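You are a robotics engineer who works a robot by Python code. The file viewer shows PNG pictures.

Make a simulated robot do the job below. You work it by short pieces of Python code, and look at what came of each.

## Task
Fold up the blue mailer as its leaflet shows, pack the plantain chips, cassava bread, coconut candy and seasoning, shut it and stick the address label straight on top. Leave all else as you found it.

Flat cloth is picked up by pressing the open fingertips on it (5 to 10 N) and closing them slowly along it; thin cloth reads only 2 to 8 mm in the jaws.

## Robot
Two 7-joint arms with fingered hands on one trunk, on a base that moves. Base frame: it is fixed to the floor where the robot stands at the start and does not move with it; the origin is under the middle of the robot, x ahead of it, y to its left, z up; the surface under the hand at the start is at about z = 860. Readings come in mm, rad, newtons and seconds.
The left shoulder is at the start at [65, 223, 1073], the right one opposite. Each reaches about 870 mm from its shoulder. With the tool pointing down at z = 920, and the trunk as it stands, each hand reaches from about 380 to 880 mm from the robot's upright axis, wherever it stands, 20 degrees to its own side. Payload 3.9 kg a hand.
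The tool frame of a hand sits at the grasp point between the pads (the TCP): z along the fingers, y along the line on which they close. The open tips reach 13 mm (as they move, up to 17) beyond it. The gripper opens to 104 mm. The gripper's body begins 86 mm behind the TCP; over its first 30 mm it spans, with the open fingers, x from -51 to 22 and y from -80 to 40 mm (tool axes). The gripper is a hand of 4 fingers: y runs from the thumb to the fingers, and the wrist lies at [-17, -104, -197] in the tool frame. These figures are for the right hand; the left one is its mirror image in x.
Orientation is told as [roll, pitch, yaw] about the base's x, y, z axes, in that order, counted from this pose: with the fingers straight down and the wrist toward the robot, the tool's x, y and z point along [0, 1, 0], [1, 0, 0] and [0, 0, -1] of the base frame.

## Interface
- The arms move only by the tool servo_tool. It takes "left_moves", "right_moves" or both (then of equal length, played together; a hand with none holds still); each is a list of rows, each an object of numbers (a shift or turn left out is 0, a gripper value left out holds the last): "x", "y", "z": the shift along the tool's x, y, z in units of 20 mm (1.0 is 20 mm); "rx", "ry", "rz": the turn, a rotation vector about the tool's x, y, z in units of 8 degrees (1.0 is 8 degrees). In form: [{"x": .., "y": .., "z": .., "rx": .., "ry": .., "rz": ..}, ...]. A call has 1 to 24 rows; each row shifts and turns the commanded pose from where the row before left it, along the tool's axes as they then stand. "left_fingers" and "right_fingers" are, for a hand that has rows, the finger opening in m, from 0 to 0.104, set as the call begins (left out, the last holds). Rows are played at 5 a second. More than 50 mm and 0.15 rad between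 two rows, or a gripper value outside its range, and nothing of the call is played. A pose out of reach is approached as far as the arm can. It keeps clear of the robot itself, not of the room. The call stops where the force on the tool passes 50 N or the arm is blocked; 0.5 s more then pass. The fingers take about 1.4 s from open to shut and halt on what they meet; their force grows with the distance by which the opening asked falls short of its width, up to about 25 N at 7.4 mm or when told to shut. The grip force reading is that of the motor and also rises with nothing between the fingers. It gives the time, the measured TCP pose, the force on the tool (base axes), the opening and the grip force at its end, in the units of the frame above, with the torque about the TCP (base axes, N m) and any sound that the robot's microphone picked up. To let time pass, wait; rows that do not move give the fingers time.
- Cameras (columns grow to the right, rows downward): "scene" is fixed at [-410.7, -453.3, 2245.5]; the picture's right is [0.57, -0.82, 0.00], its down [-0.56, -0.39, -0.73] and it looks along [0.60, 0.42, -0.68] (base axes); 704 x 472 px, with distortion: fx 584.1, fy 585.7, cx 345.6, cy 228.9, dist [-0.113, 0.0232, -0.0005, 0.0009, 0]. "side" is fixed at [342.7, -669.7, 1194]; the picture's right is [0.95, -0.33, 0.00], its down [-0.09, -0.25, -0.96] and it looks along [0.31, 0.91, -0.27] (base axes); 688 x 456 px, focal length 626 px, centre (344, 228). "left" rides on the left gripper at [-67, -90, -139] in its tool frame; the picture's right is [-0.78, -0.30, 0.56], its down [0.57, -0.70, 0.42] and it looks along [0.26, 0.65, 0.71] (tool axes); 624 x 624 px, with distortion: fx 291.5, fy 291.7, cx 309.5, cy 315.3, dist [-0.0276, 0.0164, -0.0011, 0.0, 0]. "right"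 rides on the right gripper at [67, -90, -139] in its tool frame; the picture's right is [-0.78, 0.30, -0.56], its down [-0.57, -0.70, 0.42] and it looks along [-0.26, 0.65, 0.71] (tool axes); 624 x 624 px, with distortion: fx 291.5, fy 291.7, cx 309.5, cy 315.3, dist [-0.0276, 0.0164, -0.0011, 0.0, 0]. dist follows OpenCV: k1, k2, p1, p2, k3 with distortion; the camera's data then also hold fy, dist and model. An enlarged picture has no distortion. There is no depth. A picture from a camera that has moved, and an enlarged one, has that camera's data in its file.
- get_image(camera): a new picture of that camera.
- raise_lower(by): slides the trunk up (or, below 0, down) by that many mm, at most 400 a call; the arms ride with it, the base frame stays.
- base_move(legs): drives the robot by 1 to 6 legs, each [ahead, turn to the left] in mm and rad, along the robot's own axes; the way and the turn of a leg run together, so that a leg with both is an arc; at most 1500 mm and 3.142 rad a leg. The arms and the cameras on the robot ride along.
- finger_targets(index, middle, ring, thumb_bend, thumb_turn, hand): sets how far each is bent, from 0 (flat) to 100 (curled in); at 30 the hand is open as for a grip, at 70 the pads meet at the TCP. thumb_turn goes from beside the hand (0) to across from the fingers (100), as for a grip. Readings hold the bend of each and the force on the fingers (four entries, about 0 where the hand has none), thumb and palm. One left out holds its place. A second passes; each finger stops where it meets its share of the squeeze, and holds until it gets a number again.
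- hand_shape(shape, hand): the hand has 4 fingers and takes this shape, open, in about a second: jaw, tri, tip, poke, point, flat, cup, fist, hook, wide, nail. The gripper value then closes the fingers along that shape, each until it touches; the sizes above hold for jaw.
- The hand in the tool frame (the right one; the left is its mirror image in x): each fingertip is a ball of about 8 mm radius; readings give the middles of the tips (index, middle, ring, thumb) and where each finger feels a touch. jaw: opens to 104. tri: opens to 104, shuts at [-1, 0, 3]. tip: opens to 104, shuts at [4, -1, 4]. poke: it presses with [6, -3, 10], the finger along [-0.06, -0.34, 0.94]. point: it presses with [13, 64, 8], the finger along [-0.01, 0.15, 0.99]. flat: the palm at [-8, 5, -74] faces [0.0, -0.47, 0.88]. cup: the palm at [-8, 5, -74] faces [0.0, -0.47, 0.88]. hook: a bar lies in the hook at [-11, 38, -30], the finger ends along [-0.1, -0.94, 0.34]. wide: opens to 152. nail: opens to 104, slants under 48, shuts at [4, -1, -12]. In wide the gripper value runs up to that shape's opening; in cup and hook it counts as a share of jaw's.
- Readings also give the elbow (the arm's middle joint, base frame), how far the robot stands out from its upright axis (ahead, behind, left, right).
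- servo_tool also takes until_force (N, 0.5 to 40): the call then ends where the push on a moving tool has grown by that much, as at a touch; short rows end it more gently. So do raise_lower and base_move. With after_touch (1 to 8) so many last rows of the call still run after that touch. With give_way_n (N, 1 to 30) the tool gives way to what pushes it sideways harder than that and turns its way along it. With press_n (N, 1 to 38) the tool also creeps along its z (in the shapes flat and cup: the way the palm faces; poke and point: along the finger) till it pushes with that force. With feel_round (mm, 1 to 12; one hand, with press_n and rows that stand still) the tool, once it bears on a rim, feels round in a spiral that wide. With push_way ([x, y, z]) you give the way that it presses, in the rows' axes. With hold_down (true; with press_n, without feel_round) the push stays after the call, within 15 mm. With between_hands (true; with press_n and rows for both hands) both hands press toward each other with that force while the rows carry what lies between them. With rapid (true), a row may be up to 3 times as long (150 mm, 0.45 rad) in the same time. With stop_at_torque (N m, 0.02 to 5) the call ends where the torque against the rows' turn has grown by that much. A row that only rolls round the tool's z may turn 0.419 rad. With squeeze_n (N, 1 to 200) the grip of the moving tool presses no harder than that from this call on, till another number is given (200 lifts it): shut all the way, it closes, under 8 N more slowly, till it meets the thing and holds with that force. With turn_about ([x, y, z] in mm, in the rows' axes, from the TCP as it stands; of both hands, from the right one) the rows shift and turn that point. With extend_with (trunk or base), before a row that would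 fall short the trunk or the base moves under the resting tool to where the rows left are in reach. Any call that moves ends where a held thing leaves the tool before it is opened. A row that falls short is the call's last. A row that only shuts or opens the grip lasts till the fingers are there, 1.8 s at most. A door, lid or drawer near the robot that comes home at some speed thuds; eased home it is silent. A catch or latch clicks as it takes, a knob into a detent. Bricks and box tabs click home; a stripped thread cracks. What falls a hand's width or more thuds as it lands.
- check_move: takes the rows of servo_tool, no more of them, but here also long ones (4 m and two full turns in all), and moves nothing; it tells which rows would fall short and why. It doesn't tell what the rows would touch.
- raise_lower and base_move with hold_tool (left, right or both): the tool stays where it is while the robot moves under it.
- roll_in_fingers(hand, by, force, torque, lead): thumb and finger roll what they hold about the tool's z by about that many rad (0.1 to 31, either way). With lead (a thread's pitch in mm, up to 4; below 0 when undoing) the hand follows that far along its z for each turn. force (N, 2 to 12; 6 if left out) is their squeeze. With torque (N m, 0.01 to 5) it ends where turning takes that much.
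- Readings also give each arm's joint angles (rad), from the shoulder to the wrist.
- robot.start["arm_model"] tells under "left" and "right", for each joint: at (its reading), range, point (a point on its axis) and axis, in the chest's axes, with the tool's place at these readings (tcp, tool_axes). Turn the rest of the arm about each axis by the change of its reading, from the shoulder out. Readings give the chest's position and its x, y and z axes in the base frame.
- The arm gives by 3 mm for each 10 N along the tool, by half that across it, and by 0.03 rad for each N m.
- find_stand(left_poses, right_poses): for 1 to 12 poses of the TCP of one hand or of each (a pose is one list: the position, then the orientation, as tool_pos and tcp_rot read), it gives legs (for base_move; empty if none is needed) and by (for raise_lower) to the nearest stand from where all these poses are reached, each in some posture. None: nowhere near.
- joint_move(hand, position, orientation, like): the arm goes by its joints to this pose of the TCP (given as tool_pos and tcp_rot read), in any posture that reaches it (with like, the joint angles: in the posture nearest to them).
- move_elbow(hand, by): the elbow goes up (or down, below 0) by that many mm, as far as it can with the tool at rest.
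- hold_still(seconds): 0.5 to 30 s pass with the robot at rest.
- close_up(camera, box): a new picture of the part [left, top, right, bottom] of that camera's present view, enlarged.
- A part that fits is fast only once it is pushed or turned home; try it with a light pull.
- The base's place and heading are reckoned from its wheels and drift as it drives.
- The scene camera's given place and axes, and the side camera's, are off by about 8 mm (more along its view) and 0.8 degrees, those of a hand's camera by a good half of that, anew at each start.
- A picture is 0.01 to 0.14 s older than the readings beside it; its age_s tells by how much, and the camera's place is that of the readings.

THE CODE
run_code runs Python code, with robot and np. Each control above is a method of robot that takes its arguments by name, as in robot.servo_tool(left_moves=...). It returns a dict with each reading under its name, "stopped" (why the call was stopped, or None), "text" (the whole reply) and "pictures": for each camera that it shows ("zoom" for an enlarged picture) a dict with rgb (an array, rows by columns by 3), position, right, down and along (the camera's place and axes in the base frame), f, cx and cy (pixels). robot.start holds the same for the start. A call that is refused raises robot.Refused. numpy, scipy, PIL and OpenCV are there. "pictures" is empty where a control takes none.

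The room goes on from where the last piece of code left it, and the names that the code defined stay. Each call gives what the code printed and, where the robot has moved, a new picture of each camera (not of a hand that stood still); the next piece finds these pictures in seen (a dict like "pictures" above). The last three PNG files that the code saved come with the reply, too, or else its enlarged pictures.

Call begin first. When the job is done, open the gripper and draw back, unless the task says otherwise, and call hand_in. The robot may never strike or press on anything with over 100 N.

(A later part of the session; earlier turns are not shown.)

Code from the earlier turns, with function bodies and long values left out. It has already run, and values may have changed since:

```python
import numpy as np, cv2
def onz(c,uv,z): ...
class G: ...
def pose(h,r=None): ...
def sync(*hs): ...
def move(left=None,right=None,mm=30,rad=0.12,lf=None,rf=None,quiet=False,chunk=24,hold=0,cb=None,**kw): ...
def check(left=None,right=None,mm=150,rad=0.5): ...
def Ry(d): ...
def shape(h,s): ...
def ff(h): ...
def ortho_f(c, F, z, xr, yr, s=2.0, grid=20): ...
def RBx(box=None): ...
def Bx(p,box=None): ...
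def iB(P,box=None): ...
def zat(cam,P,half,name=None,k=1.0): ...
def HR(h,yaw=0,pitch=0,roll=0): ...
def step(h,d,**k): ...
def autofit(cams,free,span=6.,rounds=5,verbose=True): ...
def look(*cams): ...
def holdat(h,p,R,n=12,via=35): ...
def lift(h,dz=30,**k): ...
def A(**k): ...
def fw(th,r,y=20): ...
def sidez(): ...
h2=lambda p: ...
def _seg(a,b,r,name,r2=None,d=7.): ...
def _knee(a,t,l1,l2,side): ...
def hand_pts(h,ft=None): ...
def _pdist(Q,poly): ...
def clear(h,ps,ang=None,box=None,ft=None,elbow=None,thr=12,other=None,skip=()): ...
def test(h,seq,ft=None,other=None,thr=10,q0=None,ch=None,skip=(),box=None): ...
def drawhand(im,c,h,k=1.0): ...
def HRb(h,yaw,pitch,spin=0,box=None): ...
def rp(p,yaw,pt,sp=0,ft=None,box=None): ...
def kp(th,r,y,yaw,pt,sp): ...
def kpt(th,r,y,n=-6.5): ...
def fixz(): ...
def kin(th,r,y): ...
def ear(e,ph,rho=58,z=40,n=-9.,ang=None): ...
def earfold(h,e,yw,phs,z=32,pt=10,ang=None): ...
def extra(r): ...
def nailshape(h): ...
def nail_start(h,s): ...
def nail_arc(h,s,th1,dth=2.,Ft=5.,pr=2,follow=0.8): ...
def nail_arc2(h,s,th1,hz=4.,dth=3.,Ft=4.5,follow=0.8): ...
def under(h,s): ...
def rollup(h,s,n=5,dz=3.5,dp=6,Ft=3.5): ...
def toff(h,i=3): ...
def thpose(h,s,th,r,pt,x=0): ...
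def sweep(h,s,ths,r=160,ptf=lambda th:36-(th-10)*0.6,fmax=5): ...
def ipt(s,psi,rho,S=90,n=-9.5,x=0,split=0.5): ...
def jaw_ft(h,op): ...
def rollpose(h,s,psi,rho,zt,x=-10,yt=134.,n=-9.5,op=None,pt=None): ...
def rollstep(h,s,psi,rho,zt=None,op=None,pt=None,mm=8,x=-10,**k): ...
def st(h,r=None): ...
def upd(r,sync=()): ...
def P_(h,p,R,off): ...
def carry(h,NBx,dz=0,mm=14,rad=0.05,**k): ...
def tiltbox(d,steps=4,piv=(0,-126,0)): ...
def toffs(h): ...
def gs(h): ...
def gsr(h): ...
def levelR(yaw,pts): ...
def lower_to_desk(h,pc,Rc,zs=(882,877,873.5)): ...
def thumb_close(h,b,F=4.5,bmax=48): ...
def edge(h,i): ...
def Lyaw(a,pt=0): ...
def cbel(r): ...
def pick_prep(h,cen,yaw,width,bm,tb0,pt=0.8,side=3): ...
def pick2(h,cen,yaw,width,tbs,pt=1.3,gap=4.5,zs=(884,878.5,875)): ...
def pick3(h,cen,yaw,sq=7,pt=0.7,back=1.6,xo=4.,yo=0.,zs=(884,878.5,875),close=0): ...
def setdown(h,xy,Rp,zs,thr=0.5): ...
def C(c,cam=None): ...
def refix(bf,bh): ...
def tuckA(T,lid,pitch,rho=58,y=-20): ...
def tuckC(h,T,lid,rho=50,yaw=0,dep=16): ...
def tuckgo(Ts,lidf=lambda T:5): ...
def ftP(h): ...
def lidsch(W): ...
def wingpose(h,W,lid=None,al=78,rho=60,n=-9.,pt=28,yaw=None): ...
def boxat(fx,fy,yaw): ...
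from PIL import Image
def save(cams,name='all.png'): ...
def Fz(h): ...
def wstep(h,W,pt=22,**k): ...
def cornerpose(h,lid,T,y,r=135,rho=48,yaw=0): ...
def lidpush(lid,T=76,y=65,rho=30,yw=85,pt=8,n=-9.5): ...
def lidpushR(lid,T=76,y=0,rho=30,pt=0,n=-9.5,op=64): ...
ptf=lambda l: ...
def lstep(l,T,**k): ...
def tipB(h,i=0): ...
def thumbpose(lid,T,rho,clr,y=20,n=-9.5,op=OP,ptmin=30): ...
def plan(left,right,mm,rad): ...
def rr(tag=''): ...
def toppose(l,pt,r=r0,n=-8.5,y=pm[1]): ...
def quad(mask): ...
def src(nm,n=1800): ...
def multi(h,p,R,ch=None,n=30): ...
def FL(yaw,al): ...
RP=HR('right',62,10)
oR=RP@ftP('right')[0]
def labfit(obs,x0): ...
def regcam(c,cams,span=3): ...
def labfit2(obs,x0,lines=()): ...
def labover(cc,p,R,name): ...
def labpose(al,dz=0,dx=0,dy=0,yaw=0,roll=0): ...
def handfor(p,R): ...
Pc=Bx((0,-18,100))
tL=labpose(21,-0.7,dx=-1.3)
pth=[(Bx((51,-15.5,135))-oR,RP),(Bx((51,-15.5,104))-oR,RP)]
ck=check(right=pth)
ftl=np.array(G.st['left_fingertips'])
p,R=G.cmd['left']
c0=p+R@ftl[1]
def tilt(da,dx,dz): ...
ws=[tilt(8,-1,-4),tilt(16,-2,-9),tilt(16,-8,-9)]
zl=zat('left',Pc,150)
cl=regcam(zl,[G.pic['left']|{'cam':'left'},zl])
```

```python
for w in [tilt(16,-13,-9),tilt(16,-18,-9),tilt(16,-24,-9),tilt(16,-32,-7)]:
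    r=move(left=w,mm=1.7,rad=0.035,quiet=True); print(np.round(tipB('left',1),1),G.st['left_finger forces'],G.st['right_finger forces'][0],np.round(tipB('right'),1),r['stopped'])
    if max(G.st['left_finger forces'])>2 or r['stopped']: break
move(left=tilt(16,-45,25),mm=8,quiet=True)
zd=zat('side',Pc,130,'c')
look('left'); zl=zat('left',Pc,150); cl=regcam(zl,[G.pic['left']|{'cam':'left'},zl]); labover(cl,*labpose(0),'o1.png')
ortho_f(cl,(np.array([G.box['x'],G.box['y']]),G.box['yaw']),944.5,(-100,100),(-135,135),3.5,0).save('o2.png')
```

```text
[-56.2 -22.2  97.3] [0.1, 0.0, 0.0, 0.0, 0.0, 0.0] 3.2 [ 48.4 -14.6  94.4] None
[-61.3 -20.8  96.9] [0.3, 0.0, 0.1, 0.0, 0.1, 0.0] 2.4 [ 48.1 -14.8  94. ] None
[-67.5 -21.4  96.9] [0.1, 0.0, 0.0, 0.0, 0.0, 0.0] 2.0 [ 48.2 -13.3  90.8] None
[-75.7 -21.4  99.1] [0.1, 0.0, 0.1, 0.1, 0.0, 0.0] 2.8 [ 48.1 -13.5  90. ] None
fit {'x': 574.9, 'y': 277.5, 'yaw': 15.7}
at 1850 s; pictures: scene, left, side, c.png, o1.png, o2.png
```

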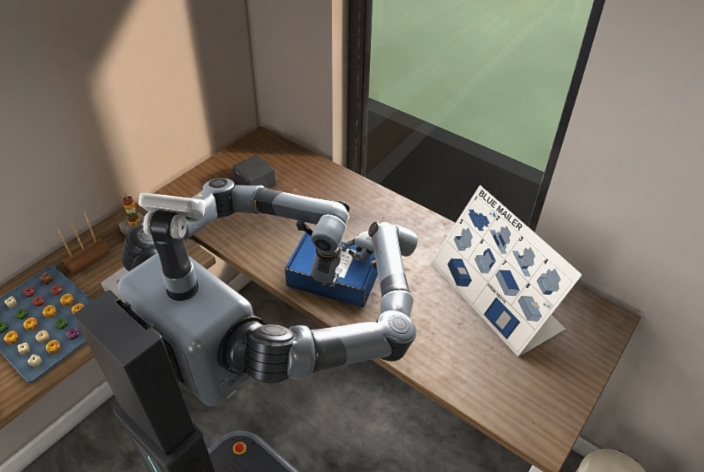

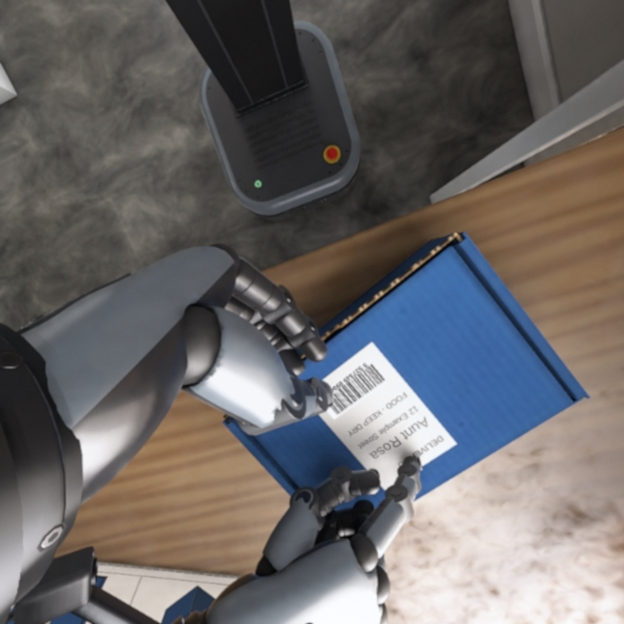

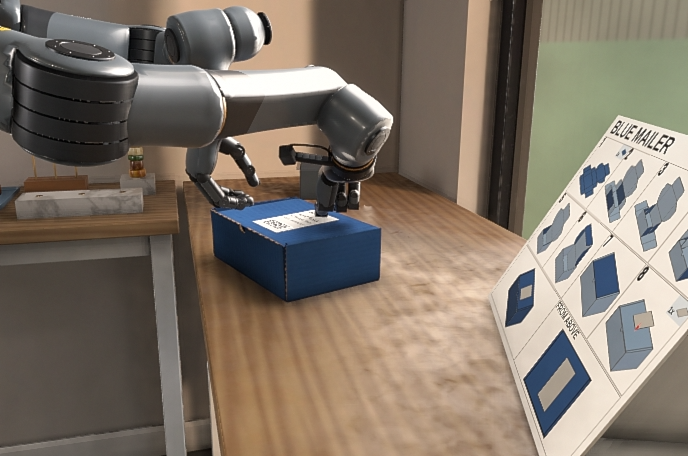

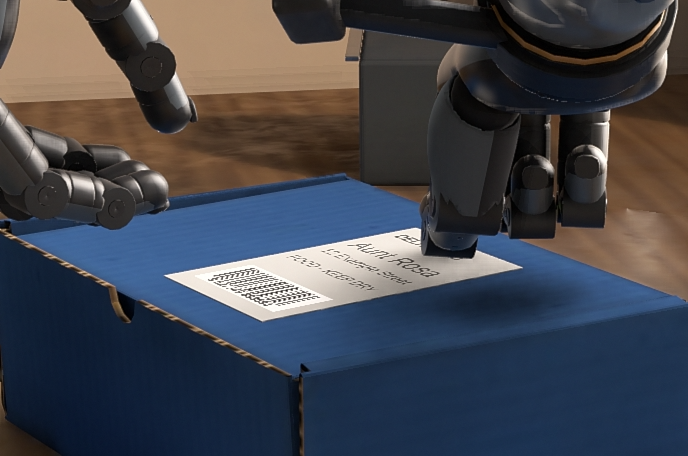

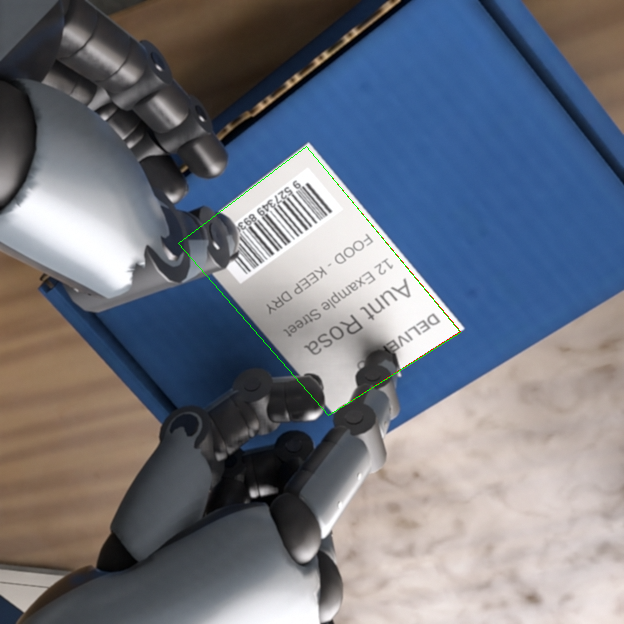

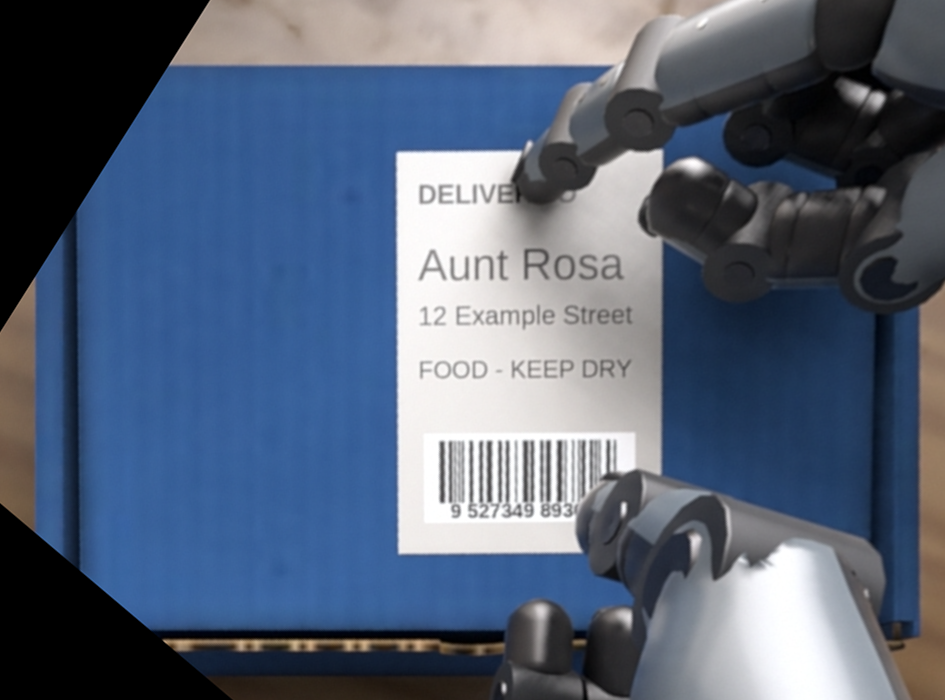

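```python
pw=[float(v) for v in RP.T@np.array([0,0,-1.])]
r=move(right=(pose('right')[0],RP),hold=1,quiet=True) if False else None
sync('right'); G.cmd['right']=(G.cmd['right'][0],RP)
r=move(right=(G.cmd['right'][0],None),hold=8,press_n=8,push_way=pw); sync('right')
pl=[(Bx((-85,0,175)),FL(10,33)),(np.array([560,480,1080.]),FL(-5,25))]
ck=check(left=pl); print(ck[:100]); assert ck.startswith('every')
step('right',(0,0,8),mm=4)
move(left=pl,mm=20,quiet=True)
gp=[(0,-13),(-45,-13),(-45,14),(-45,-40),(-15,-40),(15,-40),(47,-40),(47,14),(15,14),(-15,14),(-24,-13),(24,-13)]
test('right',[((Bx((x+2,y,90))-oR,RP),A(),f'{x},{y}') for x,y in gp[1:4]],ft=ftP('right'),thr=6)
print(check(right=[(Bx((x+2,y,98))-oR,RP) for x,y in gp])[:200])
```

```text
R p=[624.4, 208.0, 937.9] err=[0.1, 0.4, -1.2] rerr=1.0 F=[0.3, -2.2, 7.8] w=0.0 ff=[7.2, 0.0, 0.0, 0.1, 0.1, 0.0] elb=[296.0, -91.0, 1154.0]
every row is in reach
left fingertips at the last pose, as now bent (base frame): [[559.0, 489.0, 10
-45,-13 m0.66(j4) lid/idxTip:0
-45,14 m0.63(j4) lid/idxTip:0
-45,-40 m0.71(j4) lid/idxTip:0
every row is in reach
right fingertips at the last pose, as now bent (base frame): [[605.0, 266.0, 953.0], [611.0, 185.0, 998.0], [629.0, 177.0, 1002.0], [591.0, 232.0, 974.0]]
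at 1857 s; pictures: scene, left, side
```

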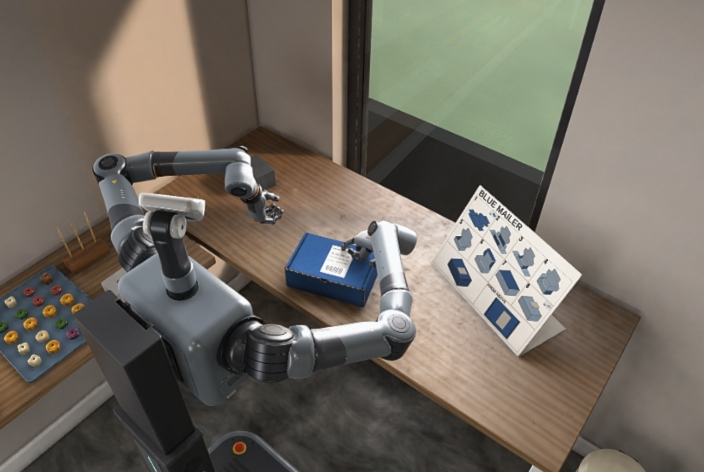

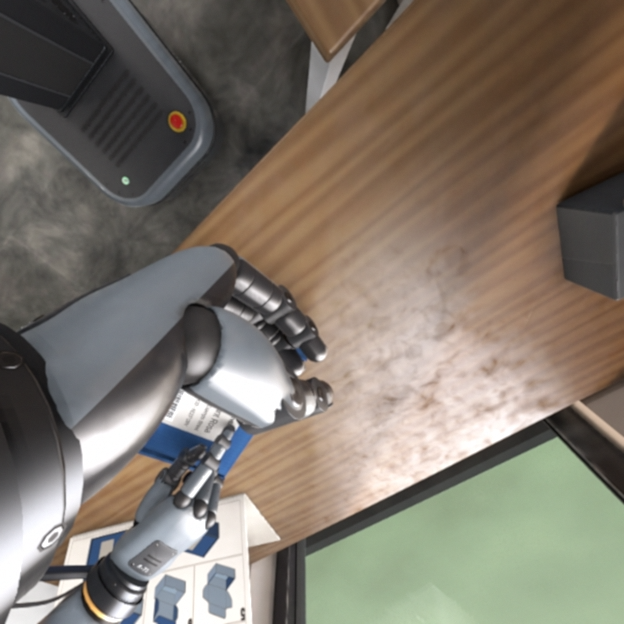

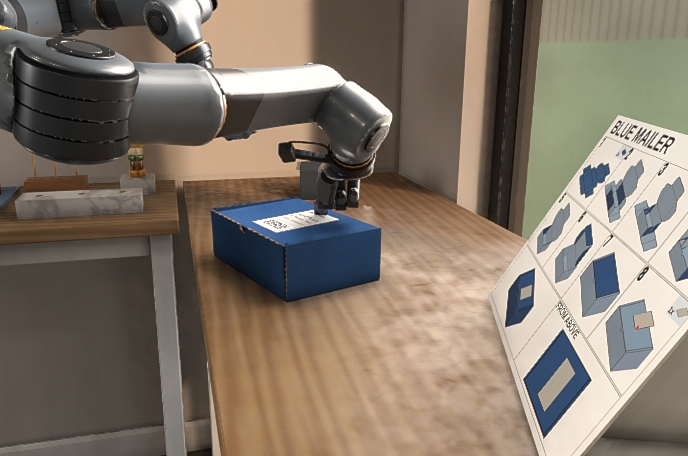

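```python
for x,y in gp:
    move(right=(Bx((x+2,y,99))-oR,RP),mm=14,quiet=True)
    move(right=(Bx((x+2,y,92.5))-oR,RP),mm=3.5,quiet=True)
    r=move(right=(G.cmd['right'][0],None),hold=10,press_n=7,push_way=pw,quiet=True)
    print((x,y),np.round(tipB('right'),1),G.st['right_finger forces'][:5],G.st['right_wrist_force'],r['stopped'])
    sync('right'); p=G.cmd['right'][0]; move(right=(np.r_[p[:2],(Bx((0,0,99))-oR)[2]],RP),mm=6,quiet=True)
    if r['stopped'] and 'force' in str(r['stopped']): break
zd=zat('side',Pc,130,'c')
```

```text
(0, -13) [  2.5 -13.7  90.3] [7.6, 0.0, 0.1, 0.0, 0.0] [0.2, 0.8, 7.9] None
(-45, -13) [-42.6 -13.1  86.7] [6.5, 0.1, 0.0, 0.0, 0.1] [-0.4, -0.2, 6.7] None
(-45, 14) [-42.2  15.3  88.4] [7.1, 0.0, 0.0, 0.1, 0.0] [-0.4, -1.1, 6.8] None
(-45, -40) [-42.3 -39.8  88.4] [6.1, 0.0, 0.0, 0.0, 0.0] [0.1, -2.3, 5.6] None
(-15, -40) [-11.4 -39.3  89.5] [7.8, 0.0, 0.0, 0.0, 0.1] [0.2, -0.8, 8.4] None
(15, -40) [ 17.4 -40.   88.1] [7.6, 0.1, 0.0, 0.0, 0.0] [-0.7, 0.0, 7.8] None
(47, -40) [ 50.4 -38.4  90.3] [6.9, 0.0, 0.1, 0.0, 0.1] [-1.1, -0.5, 5.8] None
(47, 14) [49.5 14.8 90.2] [6.6, 0.0, 0.0, 0.0, 0.0] [0.2, -2.2, 6.9] None
(15, 14) [17.4 15.4 89.3] [7.7, 0.1, 0.0, 0.1, 0.0] [0.0, -1.8, 8.0] None
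(-15, 14) [-11.8  14.9  87.8] [7.0, 0.0, 0.1, 0.1, 0.1] [-0.6, -1.2, 6.8] None
(-24, -13) [-22.1 -12.6  88.9] [6.6, 0.1, 0.0, 0.1, 0.0] [0.1, -1.5, 6.2] None
(24, -13) [ 26.6 -13.8  89.2] [7.5, 0.0, 0.1, 0.0, 0.1] [0.1, -1.4, 7.1] None
at 1921 s; pictures: scene, right, side, c.png
```

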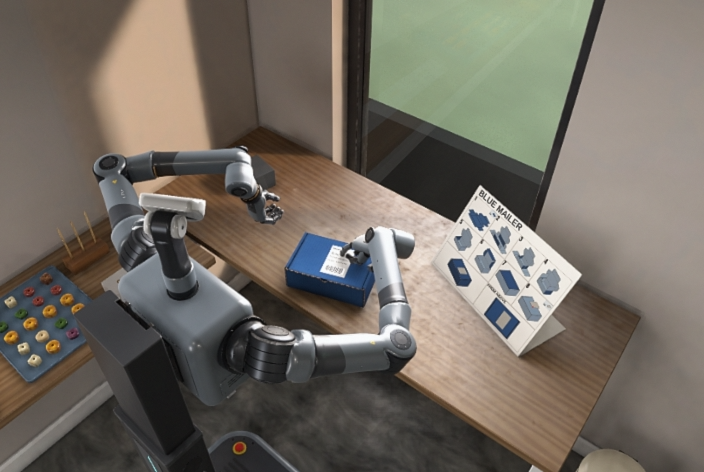

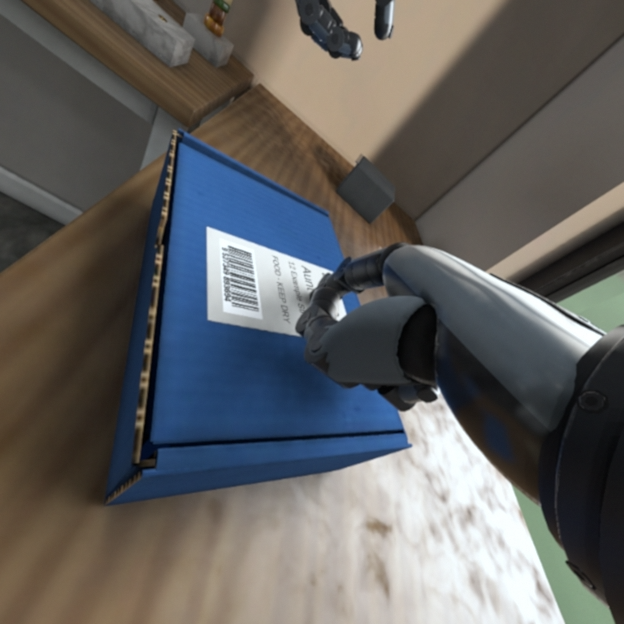

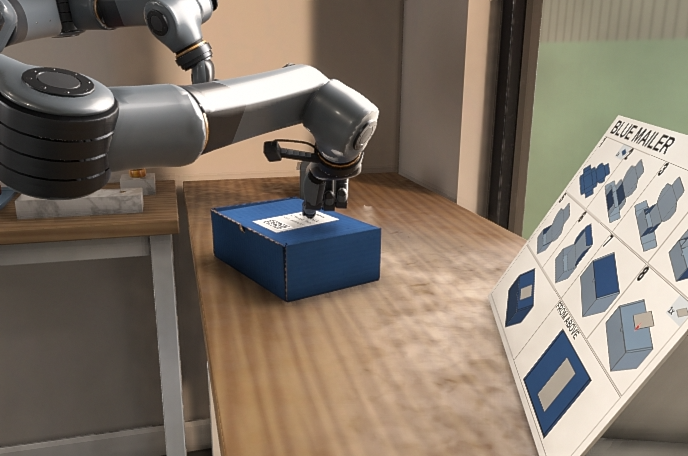

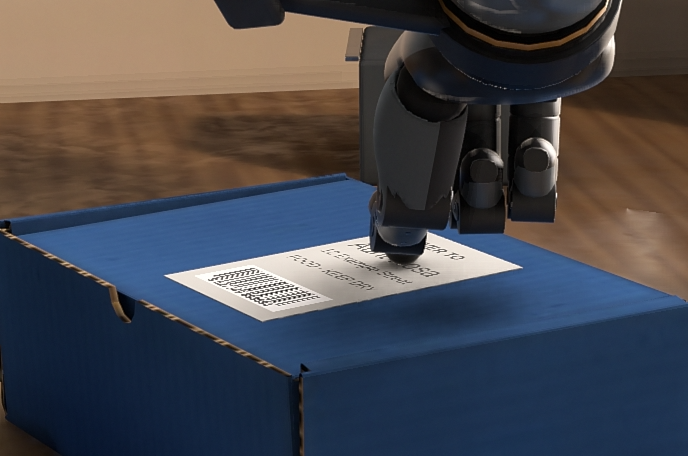

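```python
move(right=(Bx((2,-13,99))-oR,RP),mm=14,quiet=True); move(right=(Bx((2,-13,92.5))-oR,RP),mm=3.5,quiet=True)
r=move(right=(G.cmd['right'][0],None),hold=8,press_n=2,push_way=pw,quiet=True); sync('right'); print(np.round(tipB('right'),1),G.st['right_finger forces'][0])
z0=zat('scene',Bx((0,0,85)),170)
r=move(right=(G.cmd['right'][0]+RBx()@np.array([0,-7,0.]),None),mm=1,hold=1,press_n=2,push_way=pw,quiet=True); sync('right'); print(np.round(tipB('right'),1),G.st['right_finger forces'][0],np.round(RBx().T@G.st['right_wrist_force'],1))
z1=zat('scene',Bx((0,0,85)),170)
move(right=(G.cmd['right'][0]+[0,0,15],RP),mm=5,quiet=True)
g0=np.asarray(z0['rgb']).astype(float).mean(-1); g1=np.asarray(z1['rgb']).astype(float).mean(-1)
Image.fromarray(np.stack([g0,g1,g1],-1).astype('uint8')).resize((1056,711)).save('o1.png')
```

```text
[  2.5 -15.1  90.3] 2.3
[  0.4 -23.1  89.3] 2.4 [-0.   1.5  2.7]
at 1928 s; pictures: scene, right, side, o1.png
```

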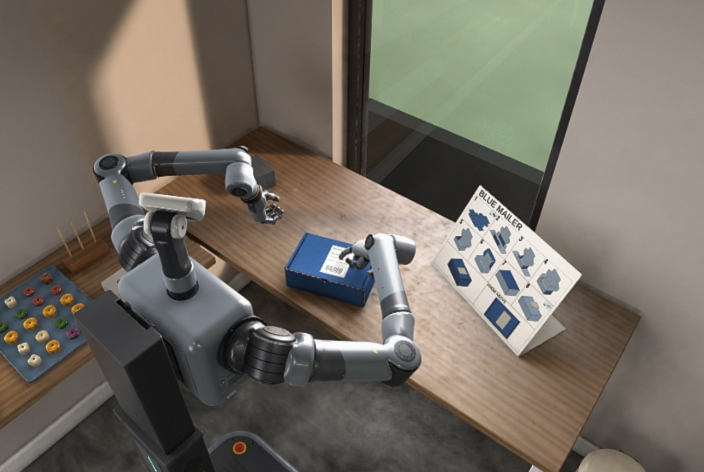

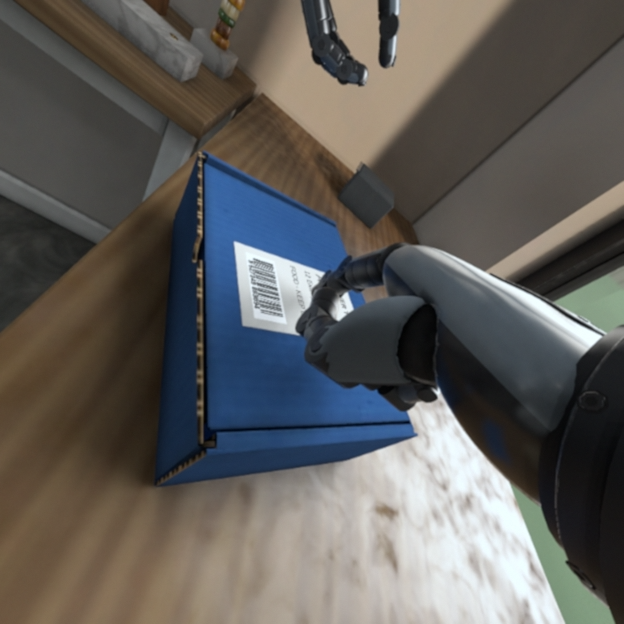

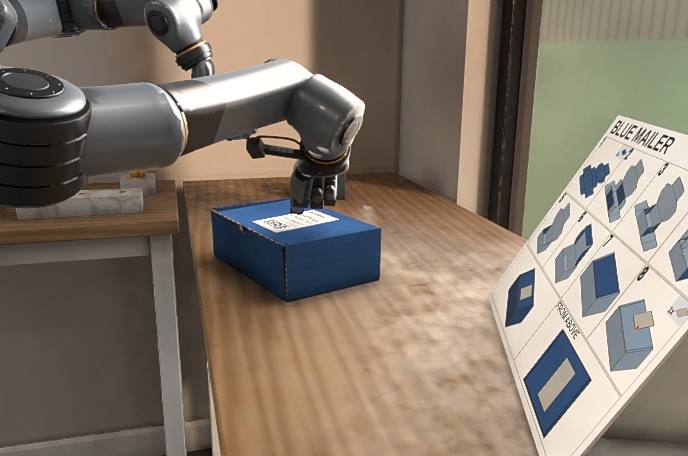

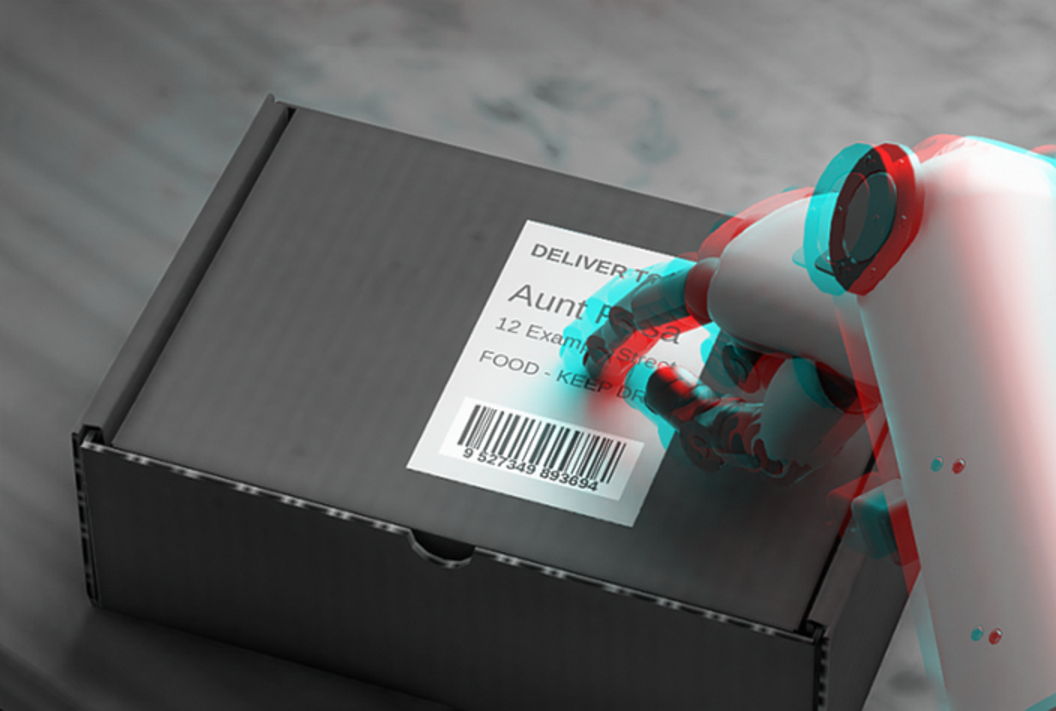

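```python
for x,y in [(-30,-42),(0,-42),(31,-42),(31,16),(0,16),(-30,16)]:
    move(right=(Bx((x+2,y,99))-oR,RP),mm=14,quiet=True)
    move(right=(Bx((x+2,y,92.5))-oR,RP),mm=3.5,quiet=True)
    r=move(right=(G.cmd['right'][0],None),hold=9,press_n=7,push_way=pw,quiet=True)
    print((x,y),G.st['right_finger forces'][0],r['stopped'],end='; ')
    sync('right'); p=G.cmd['right'][0]; move(right=(np.r_[p[:2],(Bx((0,0,99))-oR)[2]],RP),mm=6,quiet=True)
step('right',(0,-20,70))
pr=[(np.array([520,20,1130.]),HR('right',30,10))]
pl=[(np.array([560,540,1160.]),FL(-10,25))]
ck=check(left=pl,right=pr); print(ck[:200]); assert ck.startswith('every')
move(left=pl,right=pr,quiet=True); shape('right','jaw')
move(left=pl,right=pr,lf=90,rf=90,hold=6,squeeze_n=200)
upd(robot.hold_still(seconds=30))
look('scene','side','left','right')
zs=zat('scene',Bx((0,0,70)),190,'c'); zd=zat('side',Bx((0,0,60)),170,'d')
s0=np.asarray(robot.start['pictures']['scene']['rgb']); s1=np.asarray(G.pic['scene']['rgb']); d0=np.asarray(robot.start['pictures']['side']['rgb']); d1=np.asarray(G.pic['side']['rgb'])
top=np.hstack([s0,s1]); bot=np.hstack([d0,d1]); o=Image.new('RGB',(top.shape[1],top.shape[0]+bot.shape[0])); o.paste(Image.fromarray(top),(0,0)); o.paste(Image.fromarray(bot),(0,top.shape[0])); o.save('o1.png')
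print(G.mishaps)
```

```text
(-30, -42) 7.3 None; (0, -42) 7.6 None; (31, -42) 7.0 None; (31, 16) 7.5 None; (0, 16) 6.8 None; (-30, 16) 7.6 None; every row is in reach
left fingertips at the last pose, as now bent (base frame): [[559.0, 548.0, 1146.0], [555.0, 530.0, 1145.0], [548.0, 511.0, 1147.0], [568.0, 538.0, 1172.0]]
right fingertips at t
L p=[559.4, 540.2, 1159.1] err=[-0.6, 0.2, -0.9] rerr=0.2 F=[0.5, -0.4, -0.8] w=91.2 ff=[0.0, 0.1, 0.1, 0.0, 0.0, 0.1] elb=[165.0, 765.0, 1320.0]
R p=[519.0, 18.7, 1130.0] err=[-1.0, -1.3, 0.0] rerr=0.3 F=[-0.5, 0.3, 0.8] w=91.2 ff=[0.0, 0.0, 0.0, 0.0, 0.0, 0.0] elb=[113.0, -225.0, 1246.0]
['cassava bread slipped from the grip and fell ~11 cm onto the desk (t=1095), landed flat', 'cassava bread settled out of the grip once more from ~1 cm during a hold test']
at 1996 s; pictures: scene, right, left, side, c.png, d.png, o1.png
```

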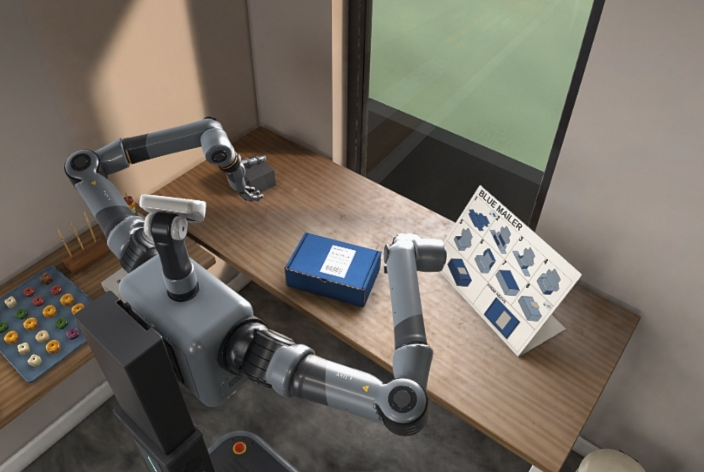

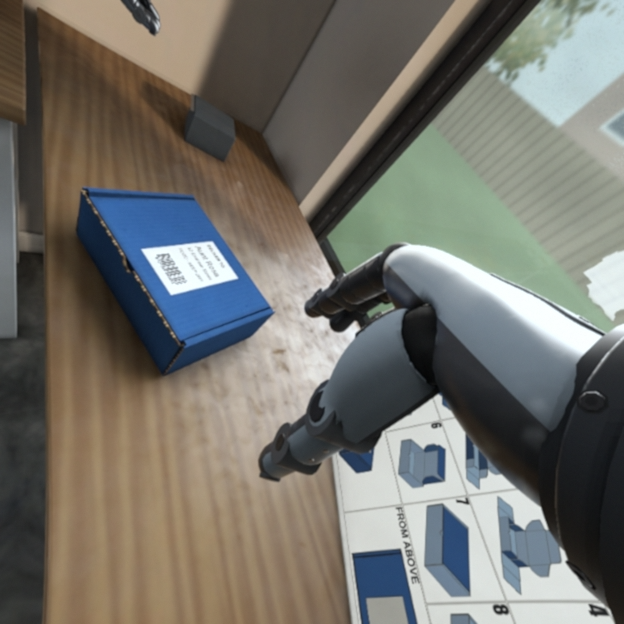

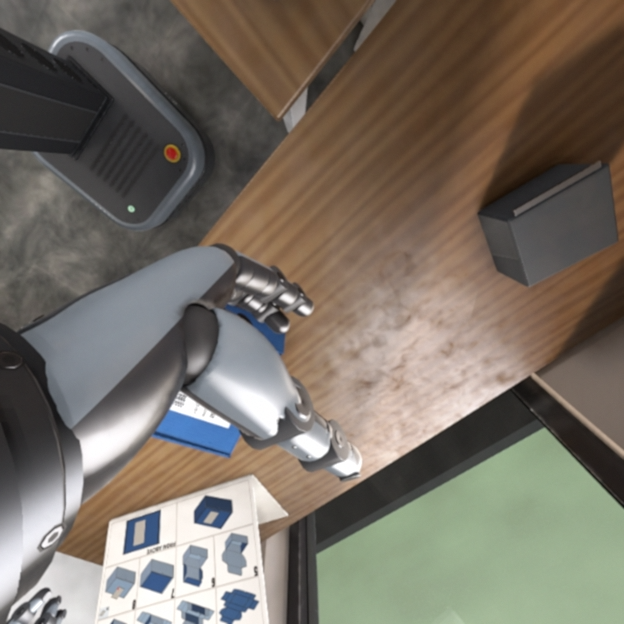

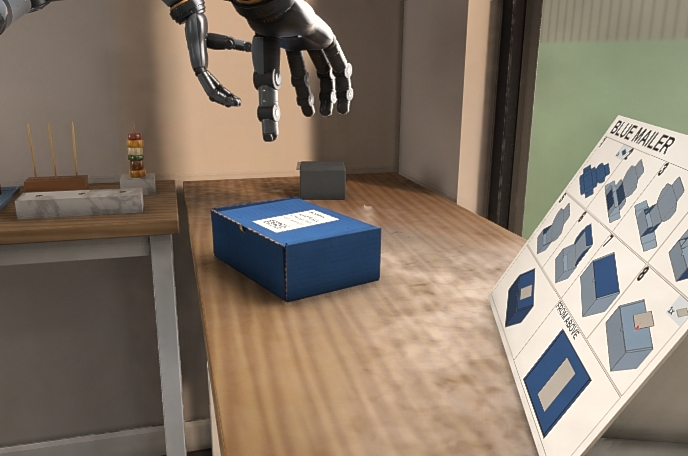

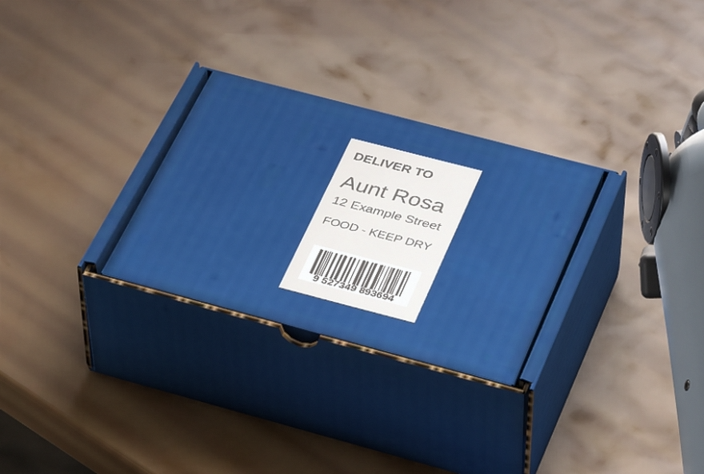

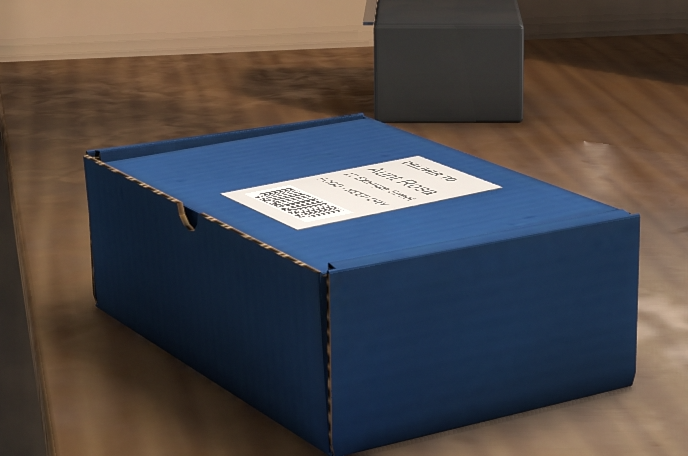

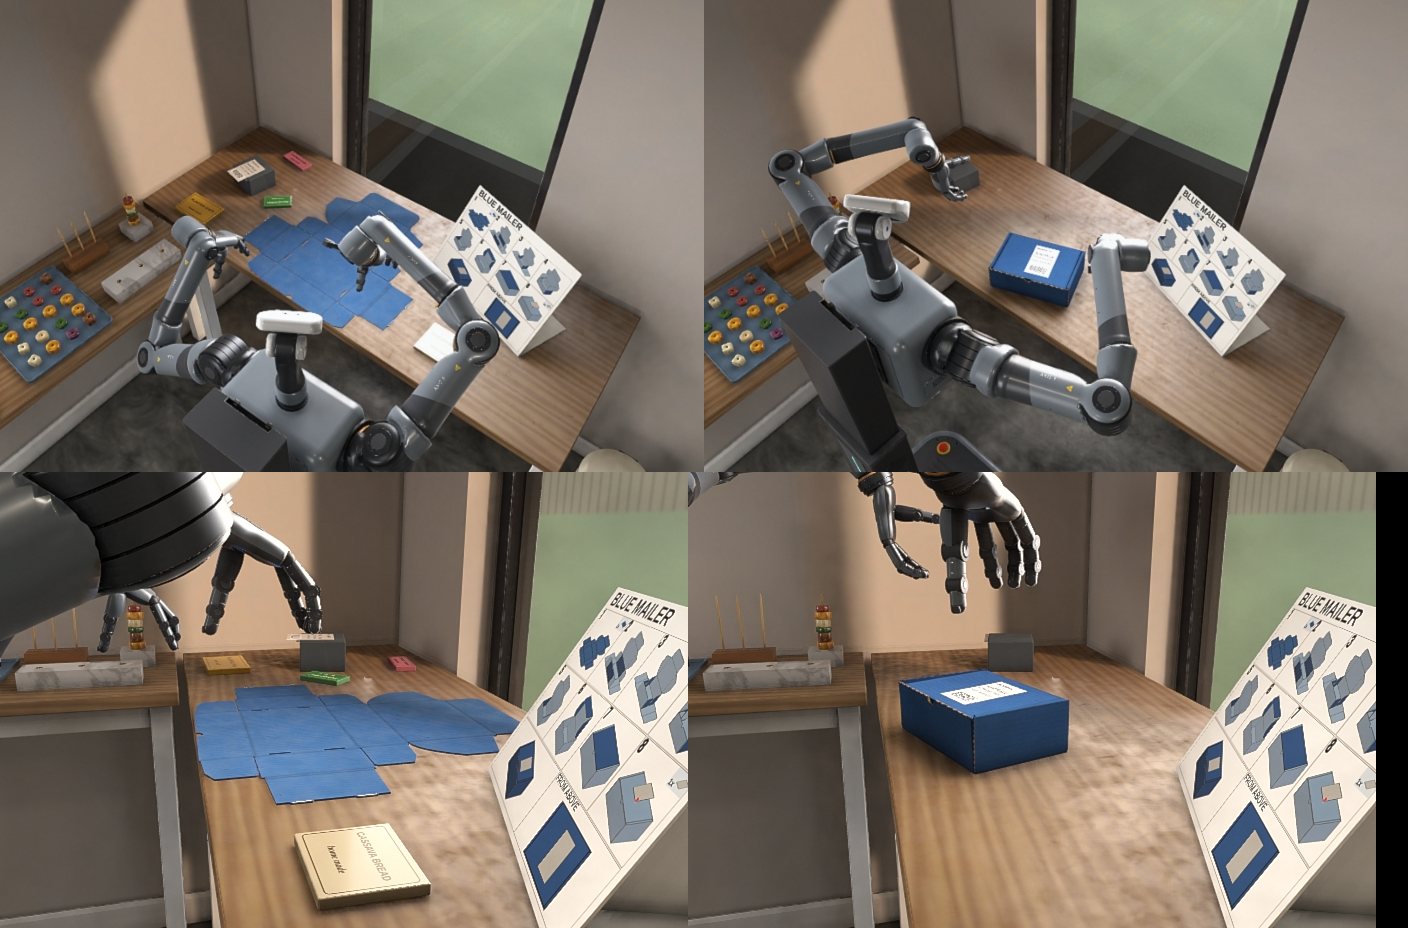

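```python
cc=C(zs)
Lb=np.array([iB(onz(cc,np.array(u,float),943.5)) for u in [(351,139),(482,170),(415,322),(279,287)]])
Ld=np.array([iB(onz(cc,np.array(u,float),943.5)) for u in [(211,71),(606,171),(518,387),(100,273)]])
ang=lambda Q: (np.degrees(np.arctan2(*((Q[0]+Q[1]-Q[2]-Q[3])[[1,0]]))), np.degrees(np.arctan2(*((Q[0]+Q[3]-Q[1]-Q[2])[[1,0]])))-90)
print('skew',np.round(np.array(ang(Lb))-ang(Ld),1),'offset (back,left)',np.round((Lb.mean(0)-Ld.mean(0))[:2],1))
```

```text
skew [0.2 1.1] offset (back,left) [  0.2 -14.1]
at 1996 s; pictures: none, as the robot has not moved
```

Request:
hand_in()

```text
Handed in.
```

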